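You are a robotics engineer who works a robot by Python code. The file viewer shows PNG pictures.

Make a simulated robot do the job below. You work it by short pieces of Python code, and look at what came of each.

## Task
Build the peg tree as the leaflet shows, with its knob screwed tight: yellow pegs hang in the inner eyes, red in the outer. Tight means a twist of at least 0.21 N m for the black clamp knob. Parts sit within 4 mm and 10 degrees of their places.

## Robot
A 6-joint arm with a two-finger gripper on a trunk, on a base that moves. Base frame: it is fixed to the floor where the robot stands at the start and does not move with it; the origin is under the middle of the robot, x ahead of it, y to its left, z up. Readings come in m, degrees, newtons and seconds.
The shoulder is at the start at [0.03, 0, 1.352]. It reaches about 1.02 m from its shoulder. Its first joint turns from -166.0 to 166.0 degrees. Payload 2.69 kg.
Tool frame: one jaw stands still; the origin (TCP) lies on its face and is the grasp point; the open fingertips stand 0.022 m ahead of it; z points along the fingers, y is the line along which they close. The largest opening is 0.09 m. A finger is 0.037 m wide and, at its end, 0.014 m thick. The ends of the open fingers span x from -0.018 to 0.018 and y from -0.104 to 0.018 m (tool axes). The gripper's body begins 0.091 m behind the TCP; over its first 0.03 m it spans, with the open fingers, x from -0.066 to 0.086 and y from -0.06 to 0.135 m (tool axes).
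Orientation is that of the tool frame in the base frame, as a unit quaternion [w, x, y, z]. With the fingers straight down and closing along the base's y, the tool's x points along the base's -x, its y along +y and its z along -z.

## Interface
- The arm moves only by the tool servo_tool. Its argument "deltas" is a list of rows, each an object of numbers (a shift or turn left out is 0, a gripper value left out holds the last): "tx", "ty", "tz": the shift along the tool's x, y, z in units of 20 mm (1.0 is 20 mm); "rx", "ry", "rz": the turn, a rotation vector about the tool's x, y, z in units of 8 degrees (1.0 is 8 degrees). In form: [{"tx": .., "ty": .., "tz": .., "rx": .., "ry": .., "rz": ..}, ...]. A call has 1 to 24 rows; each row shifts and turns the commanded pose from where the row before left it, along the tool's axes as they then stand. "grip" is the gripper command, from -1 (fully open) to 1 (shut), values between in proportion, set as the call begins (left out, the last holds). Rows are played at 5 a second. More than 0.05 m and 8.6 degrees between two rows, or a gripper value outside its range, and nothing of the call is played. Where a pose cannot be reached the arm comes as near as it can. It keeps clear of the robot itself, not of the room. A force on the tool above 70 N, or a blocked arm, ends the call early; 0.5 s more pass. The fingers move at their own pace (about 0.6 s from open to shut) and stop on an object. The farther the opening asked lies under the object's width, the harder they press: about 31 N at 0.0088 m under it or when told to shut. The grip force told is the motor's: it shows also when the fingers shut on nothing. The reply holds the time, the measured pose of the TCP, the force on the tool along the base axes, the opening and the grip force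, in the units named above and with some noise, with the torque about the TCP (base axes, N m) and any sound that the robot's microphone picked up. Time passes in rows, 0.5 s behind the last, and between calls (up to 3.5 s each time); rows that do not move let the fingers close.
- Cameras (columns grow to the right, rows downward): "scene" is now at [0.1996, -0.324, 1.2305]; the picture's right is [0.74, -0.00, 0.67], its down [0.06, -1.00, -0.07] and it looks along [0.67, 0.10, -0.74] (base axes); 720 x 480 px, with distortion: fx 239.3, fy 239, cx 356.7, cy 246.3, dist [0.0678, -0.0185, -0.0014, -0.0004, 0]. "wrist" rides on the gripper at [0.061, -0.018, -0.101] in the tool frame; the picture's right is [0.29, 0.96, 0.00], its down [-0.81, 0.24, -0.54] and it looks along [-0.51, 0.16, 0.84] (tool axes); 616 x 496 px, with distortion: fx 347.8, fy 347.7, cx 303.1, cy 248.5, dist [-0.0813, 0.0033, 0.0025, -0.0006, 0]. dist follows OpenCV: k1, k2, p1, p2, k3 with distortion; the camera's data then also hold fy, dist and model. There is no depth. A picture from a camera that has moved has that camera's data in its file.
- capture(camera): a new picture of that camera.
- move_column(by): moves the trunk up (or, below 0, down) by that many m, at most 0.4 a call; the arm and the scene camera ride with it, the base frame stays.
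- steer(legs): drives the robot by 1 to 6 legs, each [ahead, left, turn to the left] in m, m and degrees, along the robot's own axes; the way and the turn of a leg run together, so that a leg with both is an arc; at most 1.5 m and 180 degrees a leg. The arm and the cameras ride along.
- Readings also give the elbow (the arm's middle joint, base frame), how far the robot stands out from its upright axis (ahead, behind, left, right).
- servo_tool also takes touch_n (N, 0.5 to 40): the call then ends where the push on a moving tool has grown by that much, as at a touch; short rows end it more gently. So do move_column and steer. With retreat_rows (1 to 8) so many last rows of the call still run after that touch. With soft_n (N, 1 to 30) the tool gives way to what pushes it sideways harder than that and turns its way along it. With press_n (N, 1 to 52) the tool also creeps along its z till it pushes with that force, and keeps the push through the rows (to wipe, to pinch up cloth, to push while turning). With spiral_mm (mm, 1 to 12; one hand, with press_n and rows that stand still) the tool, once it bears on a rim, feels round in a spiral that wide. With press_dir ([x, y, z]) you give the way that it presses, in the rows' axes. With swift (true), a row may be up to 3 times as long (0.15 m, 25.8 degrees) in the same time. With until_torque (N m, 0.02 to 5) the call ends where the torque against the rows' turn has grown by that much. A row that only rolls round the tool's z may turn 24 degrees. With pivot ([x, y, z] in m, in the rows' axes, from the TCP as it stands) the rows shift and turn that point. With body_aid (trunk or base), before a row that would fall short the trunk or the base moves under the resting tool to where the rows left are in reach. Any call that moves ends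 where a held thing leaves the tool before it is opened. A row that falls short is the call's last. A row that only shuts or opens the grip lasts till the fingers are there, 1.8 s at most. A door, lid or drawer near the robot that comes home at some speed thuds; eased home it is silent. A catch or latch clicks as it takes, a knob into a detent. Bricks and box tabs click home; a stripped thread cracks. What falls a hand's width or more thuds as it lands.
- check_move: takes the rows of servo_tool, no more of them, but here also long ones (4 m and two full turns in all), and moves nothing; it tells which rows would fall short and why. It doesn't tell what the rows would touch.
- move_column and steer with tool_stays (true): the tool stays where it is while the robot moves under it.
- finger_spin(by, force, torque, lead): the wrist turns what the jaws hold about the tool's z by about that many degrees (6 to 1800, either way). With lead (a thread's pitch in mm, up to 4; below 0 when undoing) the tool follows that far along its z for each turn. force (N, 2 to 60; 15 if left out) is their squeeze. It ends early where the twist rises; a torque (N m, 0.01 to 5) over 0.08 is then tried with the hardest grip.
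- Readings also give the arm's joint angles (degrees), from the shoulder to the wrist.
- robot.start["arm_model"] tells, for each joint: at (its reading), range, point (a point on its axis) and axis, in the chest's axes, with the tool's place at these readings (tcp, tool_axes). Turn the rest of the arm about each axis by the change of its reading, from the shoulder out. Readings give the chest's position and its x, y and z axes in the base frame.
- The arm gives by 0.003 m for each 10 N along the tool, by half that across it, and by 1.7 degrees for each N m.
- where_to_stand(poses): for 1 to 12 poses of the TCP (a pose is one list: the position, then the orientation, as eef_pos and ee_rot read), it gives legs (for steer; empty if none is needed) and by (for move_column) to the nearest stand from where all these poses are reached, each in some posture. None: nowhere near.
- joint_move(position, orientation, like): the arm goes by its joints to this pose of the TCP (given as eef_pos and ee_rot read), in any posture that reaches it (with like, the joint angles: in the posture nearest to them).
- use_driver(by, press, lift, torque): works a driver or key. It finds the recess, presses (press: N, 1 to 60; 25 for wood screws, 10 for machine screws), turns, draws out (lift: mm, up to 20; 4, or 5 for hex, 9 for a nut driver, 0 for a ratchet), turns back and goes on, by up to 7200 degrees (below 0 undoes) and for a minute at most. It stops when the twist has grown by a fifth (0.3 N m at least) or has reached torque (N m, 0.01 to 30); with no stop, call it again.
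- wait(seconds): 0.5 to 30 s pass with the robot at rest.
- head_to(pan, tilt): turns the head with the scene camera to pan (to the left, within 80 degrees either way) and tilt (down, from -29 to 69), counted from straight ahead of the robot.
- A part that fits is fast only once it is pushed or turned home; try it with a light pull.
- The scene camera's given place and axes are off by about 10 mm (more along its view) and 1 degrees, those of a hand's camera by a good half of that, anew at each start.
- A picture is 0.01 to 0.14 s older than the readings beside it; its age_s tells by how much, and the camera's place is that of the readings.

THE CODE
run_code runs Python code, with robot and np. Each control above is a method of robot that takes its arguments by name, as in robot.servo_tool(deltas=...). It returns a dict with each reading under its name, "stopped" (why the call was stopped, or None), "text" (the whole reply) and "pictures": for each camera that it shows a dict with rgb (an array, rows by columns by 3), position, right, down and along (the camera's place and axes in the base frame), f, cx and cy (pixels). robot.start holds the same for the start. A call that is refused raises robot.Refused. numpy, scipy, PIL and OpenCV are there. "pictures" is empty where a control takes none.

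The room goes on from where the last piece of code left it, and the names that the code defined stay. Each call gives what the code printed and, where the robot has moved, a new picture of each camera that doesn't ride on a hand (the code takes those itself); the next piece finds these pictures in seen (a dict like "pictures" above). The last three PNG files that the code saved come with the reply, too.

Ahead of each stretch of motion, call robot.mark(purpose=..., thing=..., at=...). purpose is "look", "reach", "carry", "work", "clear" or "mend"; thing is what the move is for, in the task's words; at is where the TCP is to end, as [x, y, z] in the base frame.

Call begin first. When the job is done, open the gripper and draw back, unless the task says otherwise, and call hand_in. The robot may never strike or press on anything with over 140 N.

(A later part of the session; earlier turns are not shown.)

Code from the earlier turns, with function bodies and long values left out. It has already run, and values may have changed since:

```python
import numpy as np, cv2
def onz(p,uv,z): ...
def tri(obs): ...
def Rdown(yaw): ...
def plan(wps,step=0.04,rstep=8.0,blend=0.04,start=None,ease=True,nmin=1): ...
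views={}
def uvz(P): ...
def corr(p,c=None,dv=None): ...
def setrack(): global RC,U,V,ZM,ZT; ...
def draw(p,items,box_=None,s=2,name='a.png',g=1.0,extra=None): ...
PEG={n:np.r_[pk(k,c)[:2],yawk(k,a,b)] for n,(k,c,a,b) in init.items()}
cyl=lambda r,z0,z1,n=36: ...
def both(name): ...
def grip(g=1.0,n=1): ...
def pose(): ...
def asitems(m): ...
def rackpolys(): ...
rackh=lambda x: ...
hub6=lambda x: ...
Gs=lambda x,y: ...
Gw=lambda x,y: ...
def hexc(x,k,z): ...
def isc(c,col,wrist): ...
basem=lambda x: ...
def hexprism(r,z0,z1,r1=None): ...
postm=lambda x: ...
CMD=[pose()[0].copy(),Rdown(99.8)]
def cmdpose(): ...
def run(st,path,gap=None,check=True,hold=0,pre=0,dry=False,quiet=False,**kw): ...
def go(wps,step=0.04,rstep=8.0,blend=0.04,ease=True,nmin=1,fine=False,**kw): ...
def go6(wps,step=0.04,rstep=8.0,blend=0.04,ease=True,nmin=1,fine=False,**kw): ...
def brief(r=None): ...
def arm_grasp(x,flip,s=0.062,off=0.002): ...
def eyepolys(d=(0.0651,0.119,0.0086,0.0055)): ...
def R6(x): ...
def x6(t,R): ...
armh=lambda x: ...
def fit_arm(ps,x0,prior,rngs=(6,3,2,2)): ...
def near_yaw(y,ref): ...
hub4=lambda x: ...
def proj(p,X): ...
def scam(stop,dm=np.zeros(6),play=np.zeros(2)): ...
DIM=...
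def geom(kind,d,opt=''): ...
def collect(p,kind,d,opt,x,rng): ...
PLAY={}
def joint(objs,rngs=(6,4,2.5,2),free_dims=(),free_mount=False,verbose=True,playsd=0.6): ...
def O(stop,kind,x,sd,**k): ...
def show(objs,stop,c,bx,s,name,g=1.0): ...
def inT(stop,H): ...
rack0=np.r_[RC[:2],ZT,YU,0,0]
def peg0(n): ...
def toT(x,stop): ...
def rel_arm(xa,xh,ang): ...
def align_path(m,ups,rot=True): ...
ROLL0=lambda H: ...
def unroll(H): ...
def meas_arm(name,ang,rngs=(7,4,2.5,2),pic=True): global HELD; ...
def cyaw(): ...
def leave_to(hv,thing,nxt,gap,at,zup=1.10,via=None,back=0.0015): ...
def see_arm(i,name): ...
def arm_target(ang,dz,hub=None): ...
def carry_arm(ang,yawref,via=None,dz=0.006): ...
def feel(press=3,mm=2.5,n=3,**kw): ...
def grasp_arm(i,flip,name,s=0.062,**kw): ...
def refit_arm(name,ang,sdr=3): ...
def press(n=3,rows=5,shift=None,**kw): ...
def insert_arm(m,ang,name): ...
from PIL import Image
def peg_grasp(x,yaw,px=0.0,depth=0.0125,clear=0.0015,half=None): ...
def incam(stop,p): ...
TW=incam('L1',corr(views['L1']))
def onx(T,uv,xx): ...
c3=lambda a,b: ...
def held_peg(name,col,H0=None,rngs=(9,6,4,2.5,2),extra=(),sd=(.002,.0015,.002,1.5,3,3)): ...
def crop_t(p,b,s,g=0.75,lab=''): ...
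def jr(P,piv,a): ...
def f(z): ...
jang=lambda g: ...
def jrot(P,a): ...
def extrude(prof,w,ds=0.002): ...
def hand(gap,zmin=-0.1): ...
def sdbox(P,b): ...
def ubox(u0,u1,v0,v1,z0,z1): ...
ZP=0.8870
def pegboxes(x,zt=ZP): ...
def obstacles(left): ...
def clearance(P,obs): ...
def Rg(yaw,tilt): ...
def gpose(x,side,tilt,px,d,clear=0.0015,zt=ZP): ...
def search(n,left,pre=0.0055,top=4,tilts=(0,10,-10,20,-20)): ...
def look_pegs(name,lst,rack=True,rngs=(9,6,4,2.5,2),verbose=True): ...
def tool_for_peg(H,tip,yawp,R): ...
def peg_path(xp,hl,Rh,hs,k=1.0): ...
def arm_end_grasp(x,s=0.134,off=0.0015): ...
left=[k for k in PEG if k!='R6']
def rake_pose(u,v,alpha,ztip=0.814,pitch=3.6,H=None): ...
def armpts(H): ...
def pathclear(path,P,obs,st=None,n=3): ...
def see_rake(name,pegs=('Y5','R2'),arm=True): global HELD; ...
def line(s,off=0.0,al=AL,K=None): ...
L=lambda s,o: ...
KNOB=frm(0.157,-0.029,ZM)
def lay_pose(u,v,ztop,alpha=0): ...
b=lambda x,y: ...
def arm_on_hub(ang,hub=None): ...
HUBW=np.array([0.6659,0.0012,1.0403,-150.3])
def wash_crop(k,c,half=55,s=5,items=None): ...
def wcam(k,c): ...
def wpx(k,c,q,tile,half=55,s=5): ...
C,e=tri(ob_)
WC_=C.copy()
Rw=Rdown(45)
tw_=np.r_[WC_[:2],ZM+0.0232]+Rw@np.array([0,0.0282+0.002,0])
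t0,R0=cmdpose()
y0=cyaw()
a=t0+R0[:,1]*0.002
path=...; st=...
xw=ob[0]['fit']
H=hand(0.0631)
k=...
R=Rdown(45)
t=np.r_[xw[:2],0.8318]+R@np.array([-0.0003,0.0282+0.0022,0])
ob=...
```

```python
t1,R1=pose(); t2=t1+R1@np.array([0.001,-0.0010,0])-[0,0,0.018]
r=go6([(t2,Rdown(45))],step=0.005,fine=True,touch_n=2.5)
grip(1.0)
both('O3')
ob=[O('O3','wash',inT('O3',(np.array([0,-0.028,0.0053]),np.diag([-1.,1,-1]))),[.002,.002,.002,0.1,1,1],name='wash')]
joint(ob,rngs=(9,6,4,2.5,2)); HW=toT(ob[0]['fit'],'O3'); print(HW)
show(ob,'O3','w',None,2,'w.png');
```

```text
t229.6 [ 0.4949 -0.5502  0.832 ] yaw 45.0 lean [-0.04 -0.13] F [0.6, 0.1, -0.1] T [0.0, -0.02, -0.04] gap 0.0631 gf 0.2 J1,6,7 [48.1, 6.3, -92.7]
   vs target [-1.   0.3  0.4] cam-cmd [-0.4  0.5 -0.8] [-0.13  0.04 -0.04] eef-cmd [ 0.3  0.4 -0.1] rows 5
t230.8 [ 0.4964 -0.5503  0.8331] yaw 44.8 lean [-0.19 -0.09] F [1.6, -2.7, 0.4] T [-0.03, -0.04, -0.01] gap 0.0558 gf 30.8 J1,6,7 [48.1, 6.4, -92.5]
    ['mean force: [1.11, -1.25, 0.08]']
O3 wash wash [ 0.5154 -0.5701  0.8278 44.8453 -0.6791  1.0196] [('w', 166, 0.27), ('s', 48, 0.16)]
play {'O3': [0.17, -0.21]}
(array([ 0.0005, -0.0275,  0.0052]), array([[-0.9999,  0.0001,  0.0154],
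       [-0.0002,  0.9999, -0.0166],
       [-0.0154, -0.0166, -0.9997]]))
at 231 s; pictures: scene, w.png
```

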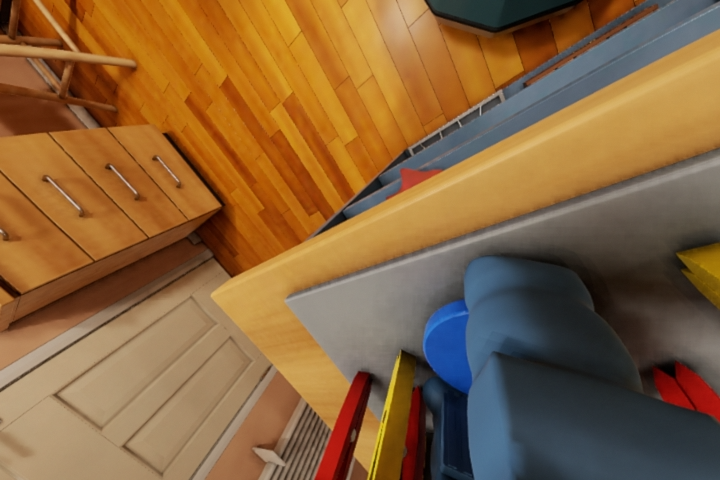

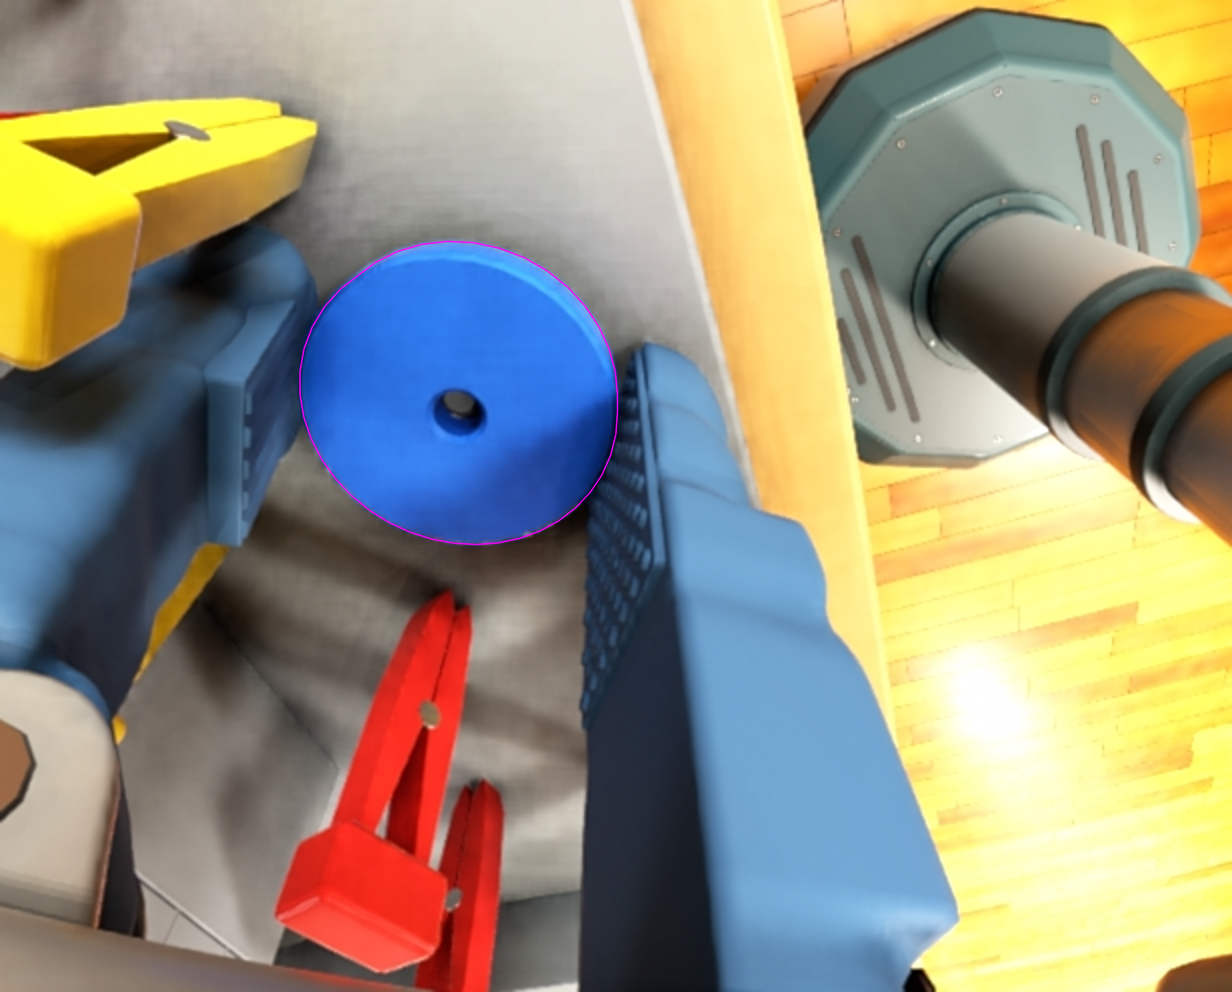

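```python
ROD=np.array([0.6660,0.0010,1.0785])
t0,R0=cmdpose(); Rn=Rdown(-90); tn=ROD+[0,-0.047,0.017]-Rn@HW[0]
robot.mark(purpose='carry',thing='blue washer',at=[float(v) for v in ROD+[0,0,-0.009]-Rn@HW[0]])
a=t0-R0[:,1]*0.0004
go([(a[0],a[1],t0[2]+0.008,45),(a[0],a[1],0.86,45),(a[0],a[1],0.955,45),(0.66,-0.27,1.115,-60),(tn[0],tn[1]-0.03,tn[2]+0.004,-90),(*tn,-90)],step=0.035,blend=0.02)
both('P1')
ob=[O('P1','wash',inT('P1',HW),[.001,.001,.001,0.1,1,1],name='wash'),O('P1','hub',np.r_[HUBW,0,0],[.003,.003,.003,0.5,0.2,0.2],name='hub')]+[O('P1','arm',arm_on_hub(a_)+[0,0,0,0,1.2,0],[.003,.003,.002,2,1,0.5],name=str(a_)) for a_ in (30,90,150,210,270,330)]
joint(ob,rngs=(9,6,4,2.5,2))
show(ob,'P1','w',None,2,'w.png'); show(ob,'P1','s',None,2,'s.png');
```

```text
t237.4 [ 0.691  -0.0456  1.0992] yaw -90.0 lean [-0.04  0.18] F [0.1, 0.6, -0.3] T [0.01, -0.02, -0.01] gap 0.0558 gf 31.6 J1,6,7 [-21.2, 46.7, 111.0]
   vs target [-2.4  0.9 -1.5] cam-cmd [-2.4  0.9 -1.5] [0.18 0.04 0.01] eef-cmd [-1.   0.8 -1.8] rows 25
P1 wash wash [  0.6635  -0.0455   1.0931 -89.9947  -1.4558   0.7387] [('w', 153, 0.49), ('s', 41, 0.97)]
P1 hub hub [   0.6654    0.0012    1.0394 -150.3219   -0.0207    0.0513] [('w', 66, 0.53), ('s', 70, 0.86)]
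P1 arm 30 [ 0.679   0.0082  1.0522 29.9498  1.7563 -0.0688] [('w', 249, 0.25), ('s', 322, 0.35)]
P1 arm 90 [ 0.6648  0.0164  1.0512 89.8271  1.9651  0.0197] [('s', 183, 0.37)]
P1 arm 150 [  0.6529   0.0086   1.0521 149.6279   1.814   -0.0348] [('s', 205, 0.39)]
P1 arm 210 [  0.6519  -0.0069   1.0522 209.8303   1.633    0.0514] [('w', 239, 0.24), ('s', 27, 0.3)]
P1 arm 270 [  0.6655  -0.0137   1.0514 269.996    0.7819  -0.4785] [('w', 157, 0.4), ('s', 169, 0.17)]
P1 arm 330 [  0.6788  -0.0065   1.0511 329.9025   1.0102  -0.7905] [('w', 333, 0.42), ('s', 337, 0.22)]
play {'P1': [-0.61, 0.13]}
at 237 s; pictures: scene, w.png, s.png
```

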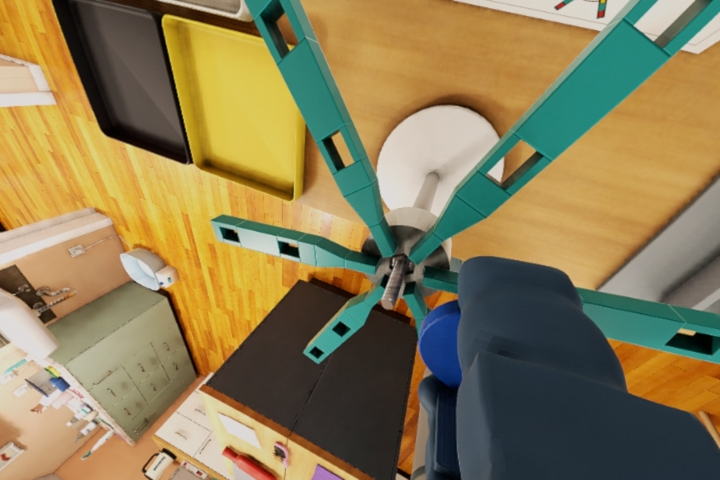

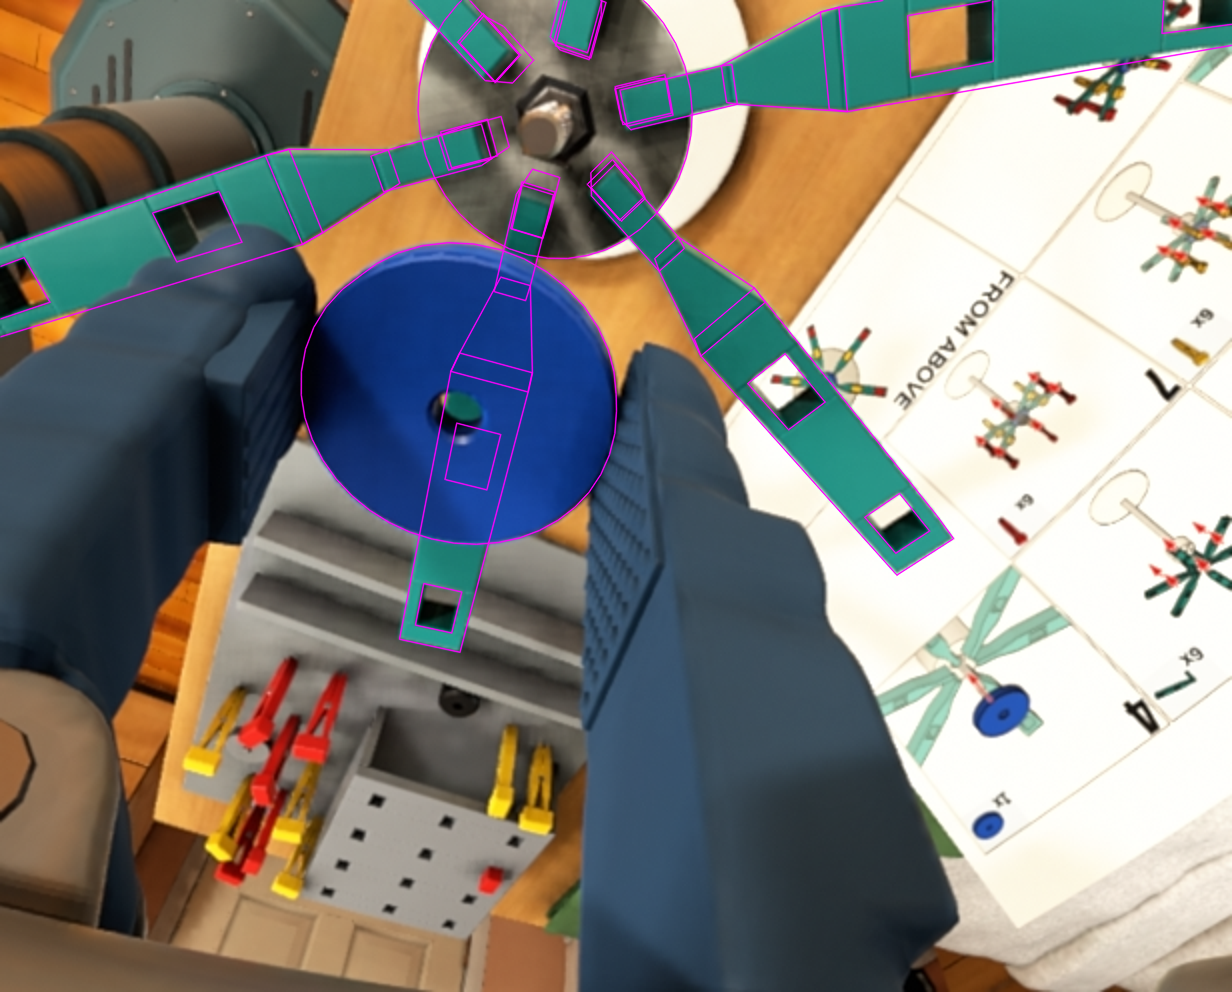

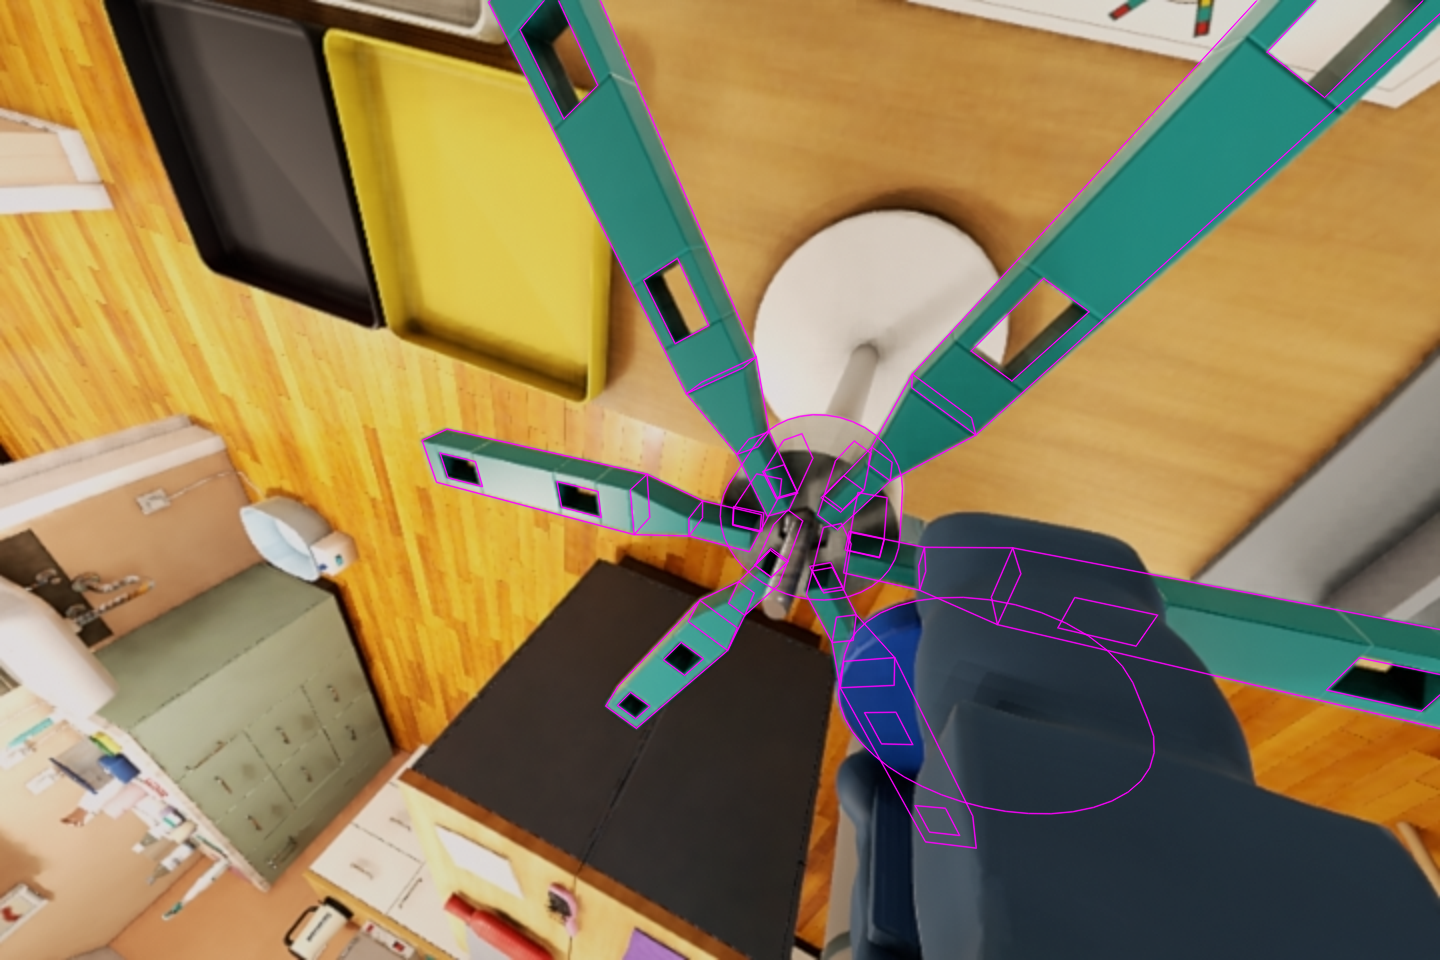

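```python
pw=corr(views['P1']); ps=scam('P1',play=PLAY['P1'])
hooks=np.array([o['fit'][:3] for o in ob[2:]]); cen=hooks.mean(0); print('centre of hooks',cen,[round(np.linalg.norm((h-cen)[:2]),4) for h in hooks])
rt=np.r_[cen[:2],1.0785]
its=[([cyl(0.004,-0.03,0,30),cyl(0.004,-1e-5,0,30)],np.eye(3),rt),([cyl(0.0045,-1e-5,0,30),cyl(0.0045,-0.008,-0.00799,30),cyl(0.0282,-1e-5,0,60)],R6(ob[0]['fit']),ob[0]['fit'][:3])]
Image.fromarray(np.hstack([draw(pw,its,(245,35,305,95),9,None,0.7),draw(ps,its,(365,260,425,320),9,None,0.7),draw(pw,its,(200,175,260,235),9,None,0.6)])).save('a.png')
```

```text
centre of hooks [0.6655 0.001  1.0517] [np.float64(0.0153), np.float64(0.0154), np.float64(0.0147), np.float64(0.0157), np.float64(0.0147), np.float64(0.0153)]
at 237 s; pictures: a.png
```

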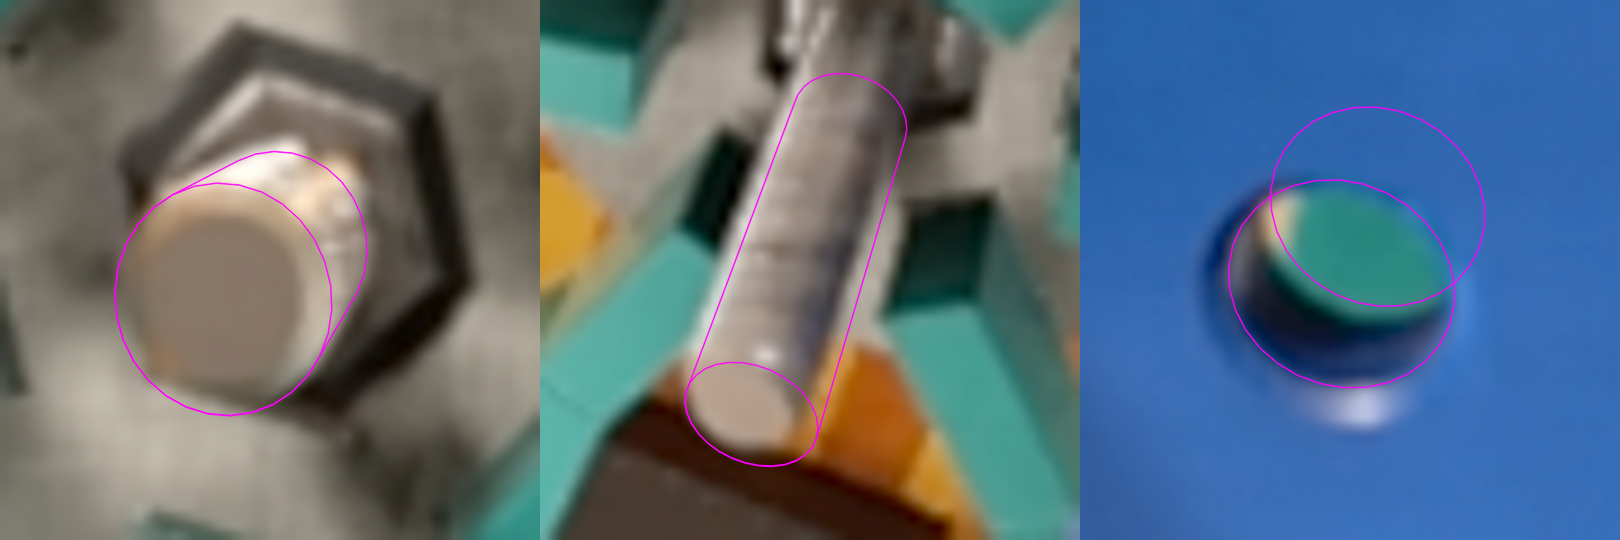

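```python
ROD=np.array([0.6655,0.0010,1.078]); HUBW=np.array([0.6655,0.001,1.0399,-150.15])
HW=toT(ob[0]['fit'],'P1'); hb=HW[0]+HW[1]@[0,0,-0.008]; print(hb)
t1,R1=pose(); sh=t1-views['P1']['tcp']; print(sh)
Rn=CMD[1].copy(); tp=ROD+sh-R1@hb
go6([(tp+[0,-0.008,0.006],Rn),(tp+[0,0,0.004],Rn)],step=0.012,blend=0.004,fine=True)
both('P2')
ob2=[O('P2','wash',inT('P2',HW),[.0005,.0005,.0005,0.1,0.5,0.5],name='wash')]+[O('P2','arm',o['fit'],[.002,.002,.002,0.3,0.3,0.3],name=o['name']) for o in ob[2:]]
joint(ob2,rngs=(6,4,2.5,2),verbose=False); PLAY['last']=PLAY['P2']
dd=[(o2['fit'][:3]-o['fit'][:3]) for o,o2 in zip(ob[2:],ob2[1:]) if sum(q[1] for q in o2['q'])>120]; print((np.array(dd)*1000).round(1),[o['q'] for o in ob2[1:]])
rod2=ROD+np.median(dd,0); hole=views['P2']['tcp']+views['P2']['R']@hb; print('hole-rod mm',(hole-rod2)*1000)
show(ob2,'P2','w',None,1.5,'w.png');
```

```text
[-0.0002 -0.0274  0.0141]
[0. 0. 0.]
t238.9 [ 0.6958 -0.0008  1.0965] yaw -90.0 lean [-0.03  0.13] F [0.5, -0.4, -0.6] T [-0.03, 0.02, 0.03] gap 0.0558 gf 30.9 J1,6,7 [-25.6, 48.2, 115.5]
   vs target [ 2.9 -1.9  0.3] cam-cmd [ 1.  -1.2 -0.8] [0.1  0.02 0.03] eef-cmd [ 0.8 -2.2  0.3] rows 6
[[ 0.5  0.1  0.1]
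 [ 1.2  0.   0.9]
 [-0.   0.1 -0.3]
 [ 1.3 -0.   1. ]] [[('w', 353, 0.21), ('s', 327, 0.38)], [('w', 102, 0.19), ('s', 208, 0.3)], [('w', 177, 0.49), ('s', 181, 0.42)], [], [('w', 212, 0.51), ('s', 149, 0.19)], [('w', 32, 1.17), ('s', 56, 0.28)]]
hole-rod mm [ 1.9616 -1.966   3.8123]
at 239 s; pictures: scene, w.png
```

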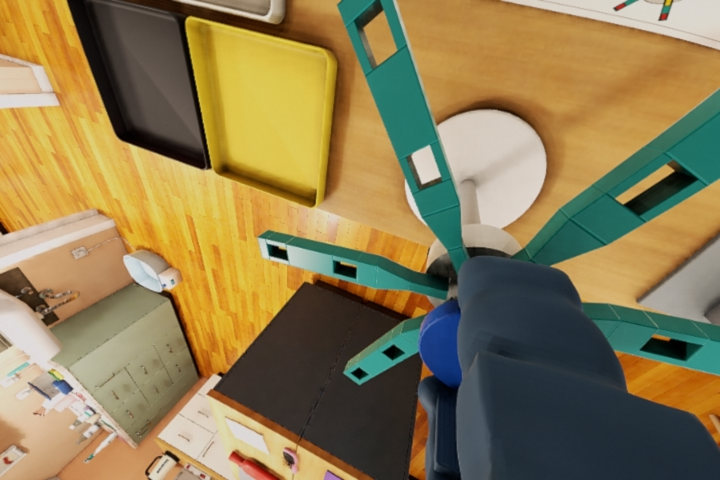

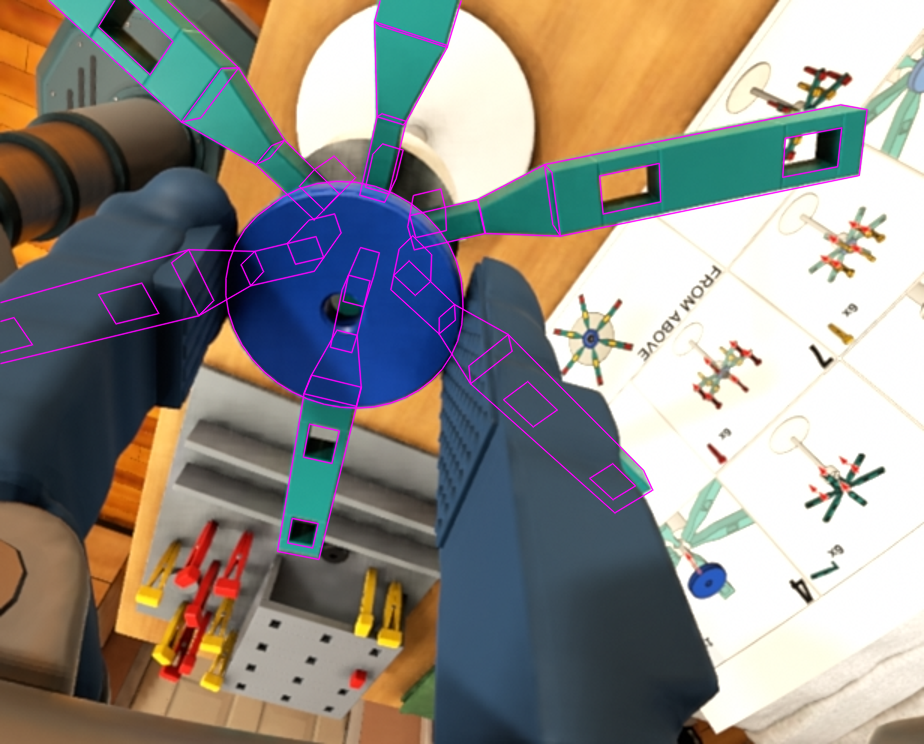

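```python
def tree_shift(name,ref,extra=(),verbose=True):
    both(name)
    o2=list(extra)+[O(name,'arm',x,[.002,.002,.002,0.3,0.3,0.3]) for x in ref]
    joint(o2,rngs=(7,4,2.5,2),verbose=False); PLAY['last']=PLAY[name]; o2=o2[len(extra):]
    dd=np.array([(o['fit'][:3]-x[:3]) for x,o in zip(ref,o2) if sum(q[1] for q in o['q'])>150 and len(o['q'])==2] or [(o['fit'][:3]-x[:3]) for x,o in zip(ref,o2) if sum(q[1] for q in o['q'])>120])
    if verbose: print('   shifts',(dd*1000).round(1).tolist())
    return np.median(dd,0)
TREE=[o['fit'].copy() for o in ob[2:]]
t1,R1=pose(); e=hole-rod2; Rn=CMD[1].copy(); c=t1-e
run((t1,Rn),[(c+[0,0,0.003],Rn),(c+[0,0,0.002],Rn)],hold=1)
d=tree_shift('P3',TREE); hole=views['P3']['tcp']+views['P3']['R']@hb; e=hole-(ROD+d); print('hole-rod',e*1000)
if np.linalg.norm(e[:2])<0.002:
    t1,R1=pose(); Rn=CMD[1].copy(); c=t1-e*[0.8,0.8,1]
    run((t1,Rn),[(c+[0,0,h],Rn) for h in (0.0005,-0.0015,-0.004,-0.007,-0.0105,-0.014,-0.0165)],touch_n=3)
    both('P4'); Image.fromarray(views['P4']['rgb']).resize((924,744)).save('w.png')
```

```text
t239.6 [0.694  0.0019 1.0938] yaw -90.0 lean [-0.11  0.06] F [0.0, 0.0, -1.4] T [0.03, 0.0, -0.03] gap 0.0558 gf 30.7 J1,6,7 [-25.9, 47.9, 115.8]
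   vs target [ 0.2  0.7 -0.8] cam-cmd [ 0.9 -0.2 -1.5] [ 0.01  0.1  -0.01] eef-cmd [ 1.9 -0.9 -0.2] rows 3
   shifts [[0.9, 0.0, -1.0], [1.6, -0.2, -0.0], [0.2, 0.1, -1.1], [1.5, -0.3, 0.3]]
hole-rod [-0.161   0.8324  2.2051]
t240.9 [0.6947 0.0022 1.093 ] yaw -90.1 lean [-0.08  0.11] F [0.8, 0.1, 0.4] T [-0.02, 0.0, -0.01] gap 0.0558 gf 30.9 J1,6,7 [-25.8, 47.6, 115.7]
    ["stopped in row 4: the force on the tool changed by as much as was asked; the commanded pose now lies on the row's line, as far along as the tool got"]
   vs target [ 0.6  0.9 17.9] cam-cmd [1.3 0.8 0. ] [ 0.07  0.05 -0.13] eef-cmd [ 1.5 -0.4 -0.2] rows 7
at 241 s; pictures: scene, w.png
```

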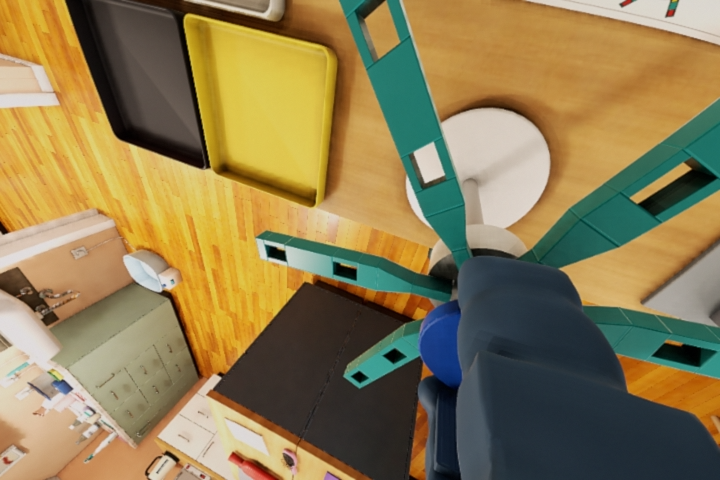

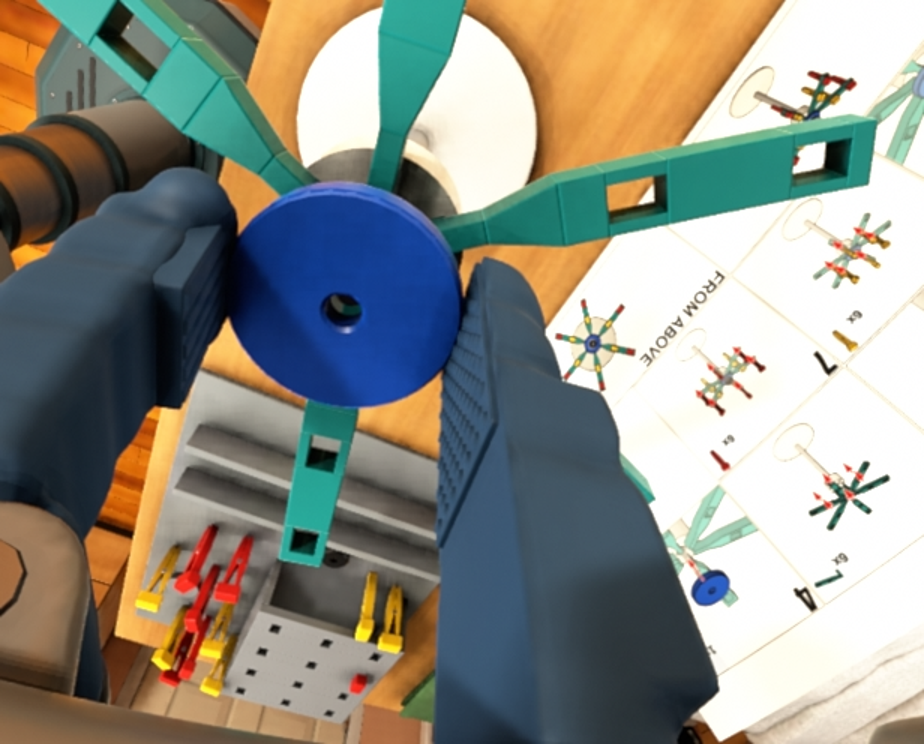

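```python
d=tree_shift('P4',TREE); v=views['P4']; hole=v['tcp']+v['R']@hb; print((hole-ROD-d)*1000)
acc=np.mean([robot.capture(camera='wrist')['pictures']['wrist']['rgb'].astype(float) for _ in range(5)],0); pw=corr(views['P4']); pw['rgb']=acc.astype(np.uint8)
xw=inT('P4',HW)
its=[([cyl(0.003,-1e-5,0,30),cyl(0.004,-0.00101,-0.001,30)],np.eye(3),ROD+d),([cyl(0.0045,-1e-5,0,30),cyl(0.0045,-0.008,-0.00799,30)],R6(xw),xw[:3])]
Image.fromarray(np.hstack([draw(pw,[],(208,186,252,230),16,None,0.5),draw(pw,its,(208,186,252,230),16,None,0.5)])).save('a.png')
```

```text
shifts [[1.3, 1.4, 0.4], [2.0, 1.3, 1.3], [0.6, 1.5, 0.0], [1.9, 1.2, 1.6]]
[ 0.1778 -0.2684  0.0111]
at 241 s; pictures: a.png
```

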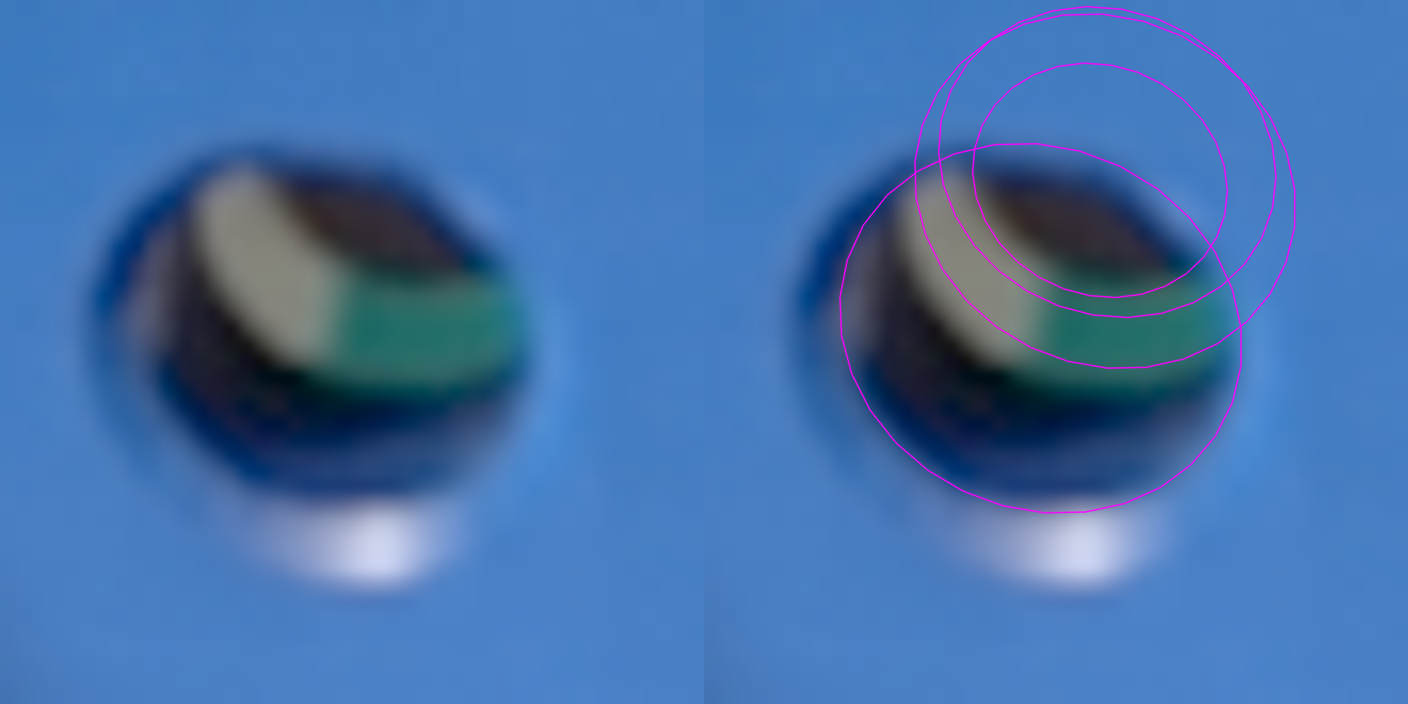

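```python
t1,R1=pose(); Rn=CMD[1].copy(); c=t1+[0.0001,0.0011,0]
r=run((t1,Rn),[(c+[0,0,h],Rn) for h in (0.0004,0.0002,-0.0012,-0.003,-0.006,-0.0095,-0.013,-0.0165)],touch_n=3)
both('P5'); Image.fromarray(views['P5']['rgb']).resize((924,744)).save('w.png')
```

```text
t242.8 [0.6927 0.002  1.0751] yaw -90.0 lean [-0.06  0.08] F [0.6, -0.3, -0.5] T [0.01, 0.0, 0.0] gap 0.0558 gf 30.3 J1,6,7 [-26.0, 45.5, 115.8]
   vs target [-2.2 -1.2 -1.4] cam-cmd [-1.2 -0.6 -1.4] [ 0.03  0.02 -0.03] eef-cmd [ 0.5 -1.2 -1.8] rows 8
at 243 s; pictures: scene, w.png
```

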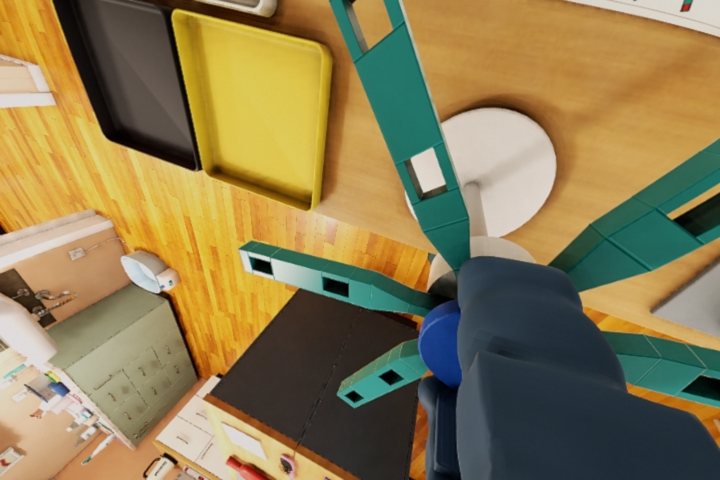

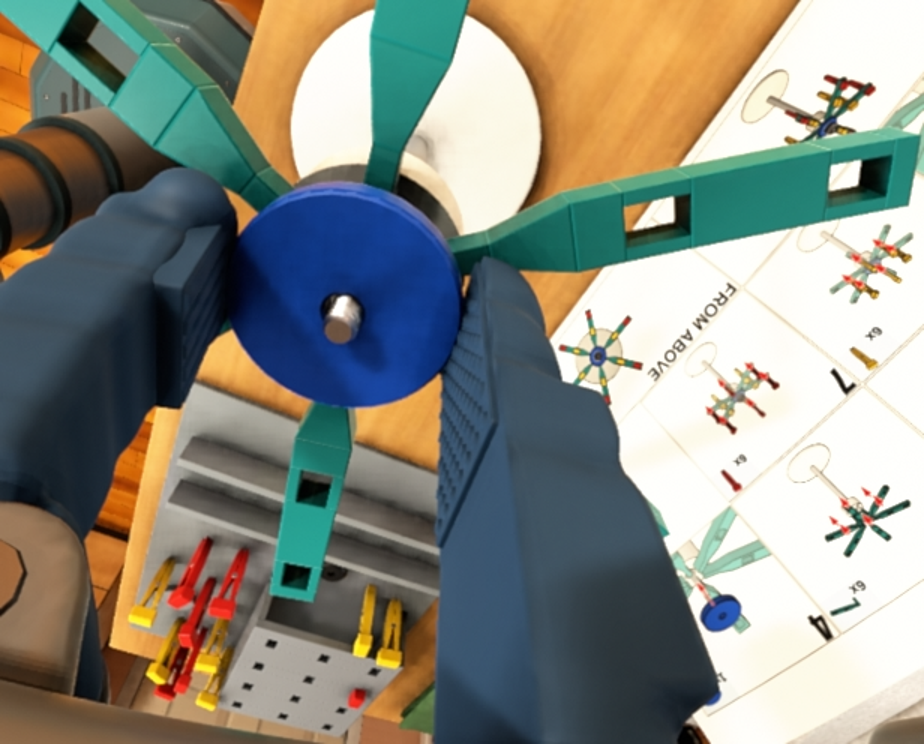

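```python
Rk=Rdown(-80); tk=KNOB+[0,0,0.0232]+Rk@np.array([0,0.018,0])
t0,R0=cmdpose(); y0=cyaw(); a=t0+R0[:,1]*0.002
st,path=plan([(a[0],a[1],t0[2]+0.002,y0),(a[0],a[1],1.125,y0),(0.705,-0.24,1.115,-84),(tk[0],tk[1],0.985,-80),(tk[0],tk[1],0.922,-80)],0.04,8,0.02,start=cmdpose())
robot.mark(purpose='clear',thing='blue washer',at=[float(a[0]),float(a[1]),1.12])
run(st,[(a+[0,0,0.001],R0)]+path[:2],gap=0.064,pre=1)
both('P6'); Image.fromarray(views['P6']['rgb']).resize((924,744)).save('a.png')
robot.mark(purpose='reach',thing='black knob',at=[float(v) for v in tk])
run(path[1],path[2:],gap=0.040,hold=1)
ob=look_pegs('Q1',[('Y5','ws'),('Y6','ws'),('R2','w')])
its=[([cyl(0.016,0,0.0145,40),cyl(0.013,0.018,0.01801,40)],np.eye(3),KNOB)]
draw(corr(views['Q1']),its,None,2,'w.png',0.7); draw(scam('Q1',play=PLAY['Q1']),its,None,2,'s.png',0.7);
```

```text
t244.6 [ 0.6975 -0.0146  1.1237] yaw -89.4 lean [-0.05  0.06] F [0.1, 0.2, -0.1] T [0.01, 0.02, 0.02] gap 0.0635 gf 0.0 J1,6,7 [-24.2, 51.4, 113.5]
   vs target [ 1.3  1.1 -0.4] cam-cmd [ 1.3  1.1 -0.4] [0.06 0.05 0.14] eef-cmd [ 1.4  0.9 -0.5] rows 4
t248.8 [ 0.7054 -0.4423  0.9232] yaw -80.0 lean [ 0.07 -0.02] F [-0.1, -0.7, -0.6] T [0.02, 0.0, -0.02] gap 0.0399 gf 0.1 J1,6,7 [22.8, 28.5, 57.2]
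   vs target [ 0.3 -1.   1.2] cam-cmd [-0.1 -1.3  1.3] [-0.03 -0.08 -0.05] eef-cmd [-0.  -1.9  0.3] rows 15
   Y5 [0.1344 0.0265 0.8883] [87.1  0.2 -0.3] tool [-0.0391  0.0262  0.0349] [('s', 140, 0.2)]
   Y6 [0.124  0.0612 0.8892] [-7.8  0.  -0. ] tool [-0.0609  0.0552  0.034 ] [('s', 71, 0.44)]
   R2 [ 0.1276 -0.1231  0.887 ] [ 1.7 -0.1 -0.1] tool [ 0.0057 -0.1166  0.0361] [('w', 114, 0.27)]
   rack [-0.0011 -0.0002  0.8772] [79.7 -0.1 -0. ] tool [-0.1572 -0.0455  0.046 ] [('w', 407, 0.2), ('s', 45, 0.53)]
at 249 s; pictures: scene, a.png, w.png, s.png
```

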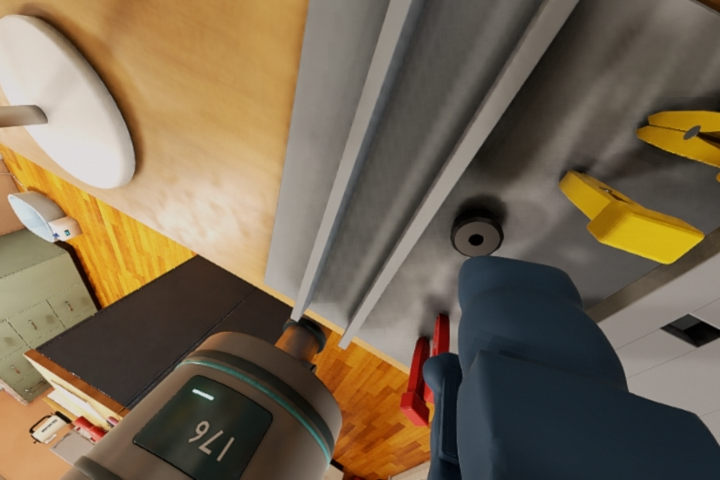

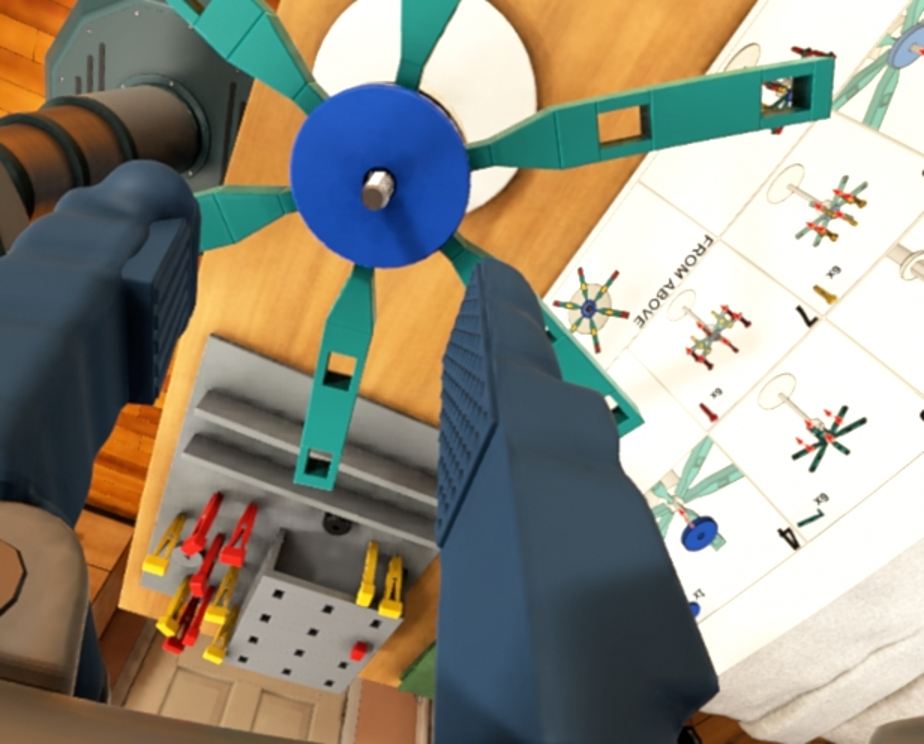

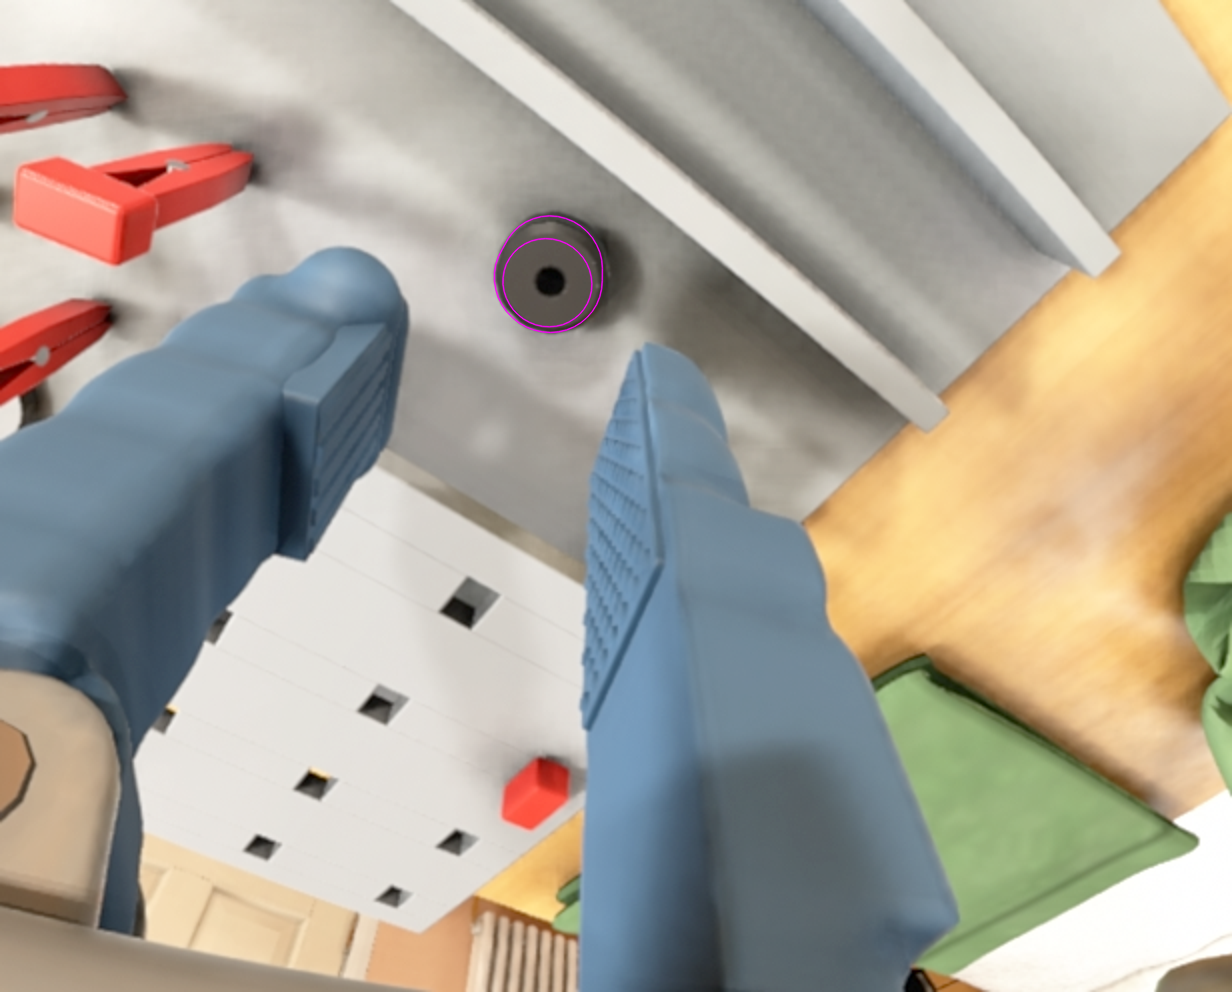

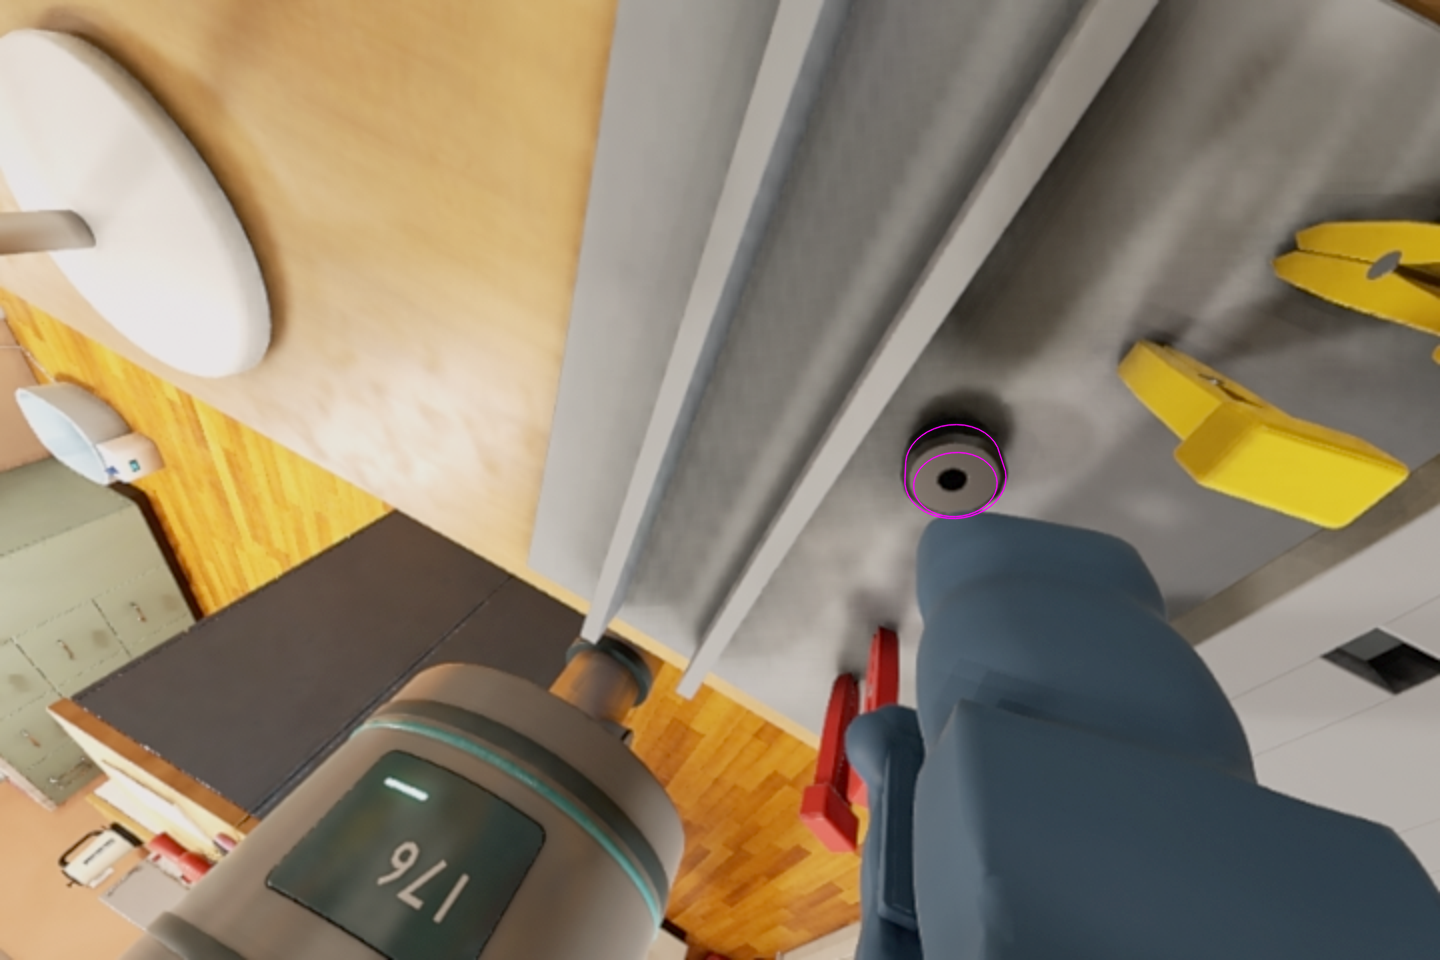

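```python
pw=corr(views['Q1']); ps=scam('Q1',play=PLAY['Q1'])
KT,e=tri([(pw,np.array([549.5,281])/2-.25),(ps,np.array([952,479.5])/2-.25)]); print(KT,KT[2]-ZM,e,uvz(KT))
KT=onz(pw,np.array([549.5,281])/2-.25,ZM+0.0178); print(KT)
tk=np.r_[KT[:2],ZM+0.0232]+Rk@np.array([0,0.016+0.0025,0])
cc={}
for dz in np.arange(0,0.08,0.008):
    for k,v in clearance(hand(0.04)@Rk.T+tk+[0,0,dz],obstacles(left)).items(): cc[k]=min(cc.get(k,1),v)
print({k:round(float(v)*1000,1) for k,v in cc.items()})
assert min(cc.values())>0.004
go6([(tk+[0,0,0.018],Rk)],step=0.016,fine=True)
both('Q2'); pw=corr(views['Q2'])
def dark_hole(p,P,half=9):
    uv=proj(p,P)[0]; x0,y0=int(uv[0])-half-6,int(uv[1])-half-6; a=p['rgb'][y0:y0+2*half+13,x0:x0+2*half+13].astype(float).mean(2); a=cv2.GaussianBlur(a,(0,0),0.7)
    yy,xx=np.mgrid[:a.shape[0],:a.shape[1]]; rr=np.hypot(xx+x0-uv[0],yy+y0-uv[1]); lo=a[rr<half].min(); hi=np.median(a[(rr>half+2)&(rr<half+6)])
    n,lab,st_,ce=cv2.connectedComponentsWithStats((a<(lo+hi)/2).astype(np.uint8)); j=1+np.argmin([np.hypot(*(c+[x0,y0]-uv)) for c in ce[1:]]); return ce[j]+[x0,y0],st_[j,4]
uv,n=dark_hole(pw,KT); K2=onz(pw,uv,KT[2]); print(uv,n,K2,views['Q2']['R'].T@(K2-views['Q2']['tcp']))
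draw(pw,[([cyl(0.016,-0.0178,-0.0033,40),cyl(0.004,0,1e-5,20)],np.eye(3),K2)],(180,110,380,310),4,'w.png',0.7);
```

```text
[ 0.688  -0.444   0.8234] 0.0155220975916458 [[0.1, -0.2], [0.1, 0.1]] [ 0.1575 -0.0284  0.8234]
[ 0.6879 -0.4435  0.8256]
{'plate': 19.1, 'wallf': 22.9, 'rail1': 8.1, 'Y5': 9.6, 'Y6': 40.3, 'R2': 40.0}
t250.3 [ 0.7053 -0.4383  0.849 ] yaw -79.9 lean [ 0.03 -0.05] F [0.5, 0.4, 0.5] T [-0.01, -0.01, 0.04] gap 0.0399 gf 0.2 J1,6,7 [22.5, 22.2, 57.5]
   vs target [-0.8  2.  -0.1] cam-cmd [-0.9  1.   0.9] [-0.05 -0.03  0.05] eef-cmd [0.4 0.4 0.8] rows 6
[258.7143 195.2213] 357 [ 0.6875 -0.4421  0.8256] [-0.0006 -0.0182  0.0233]
at 250 s; pictures: scene, w.png
```

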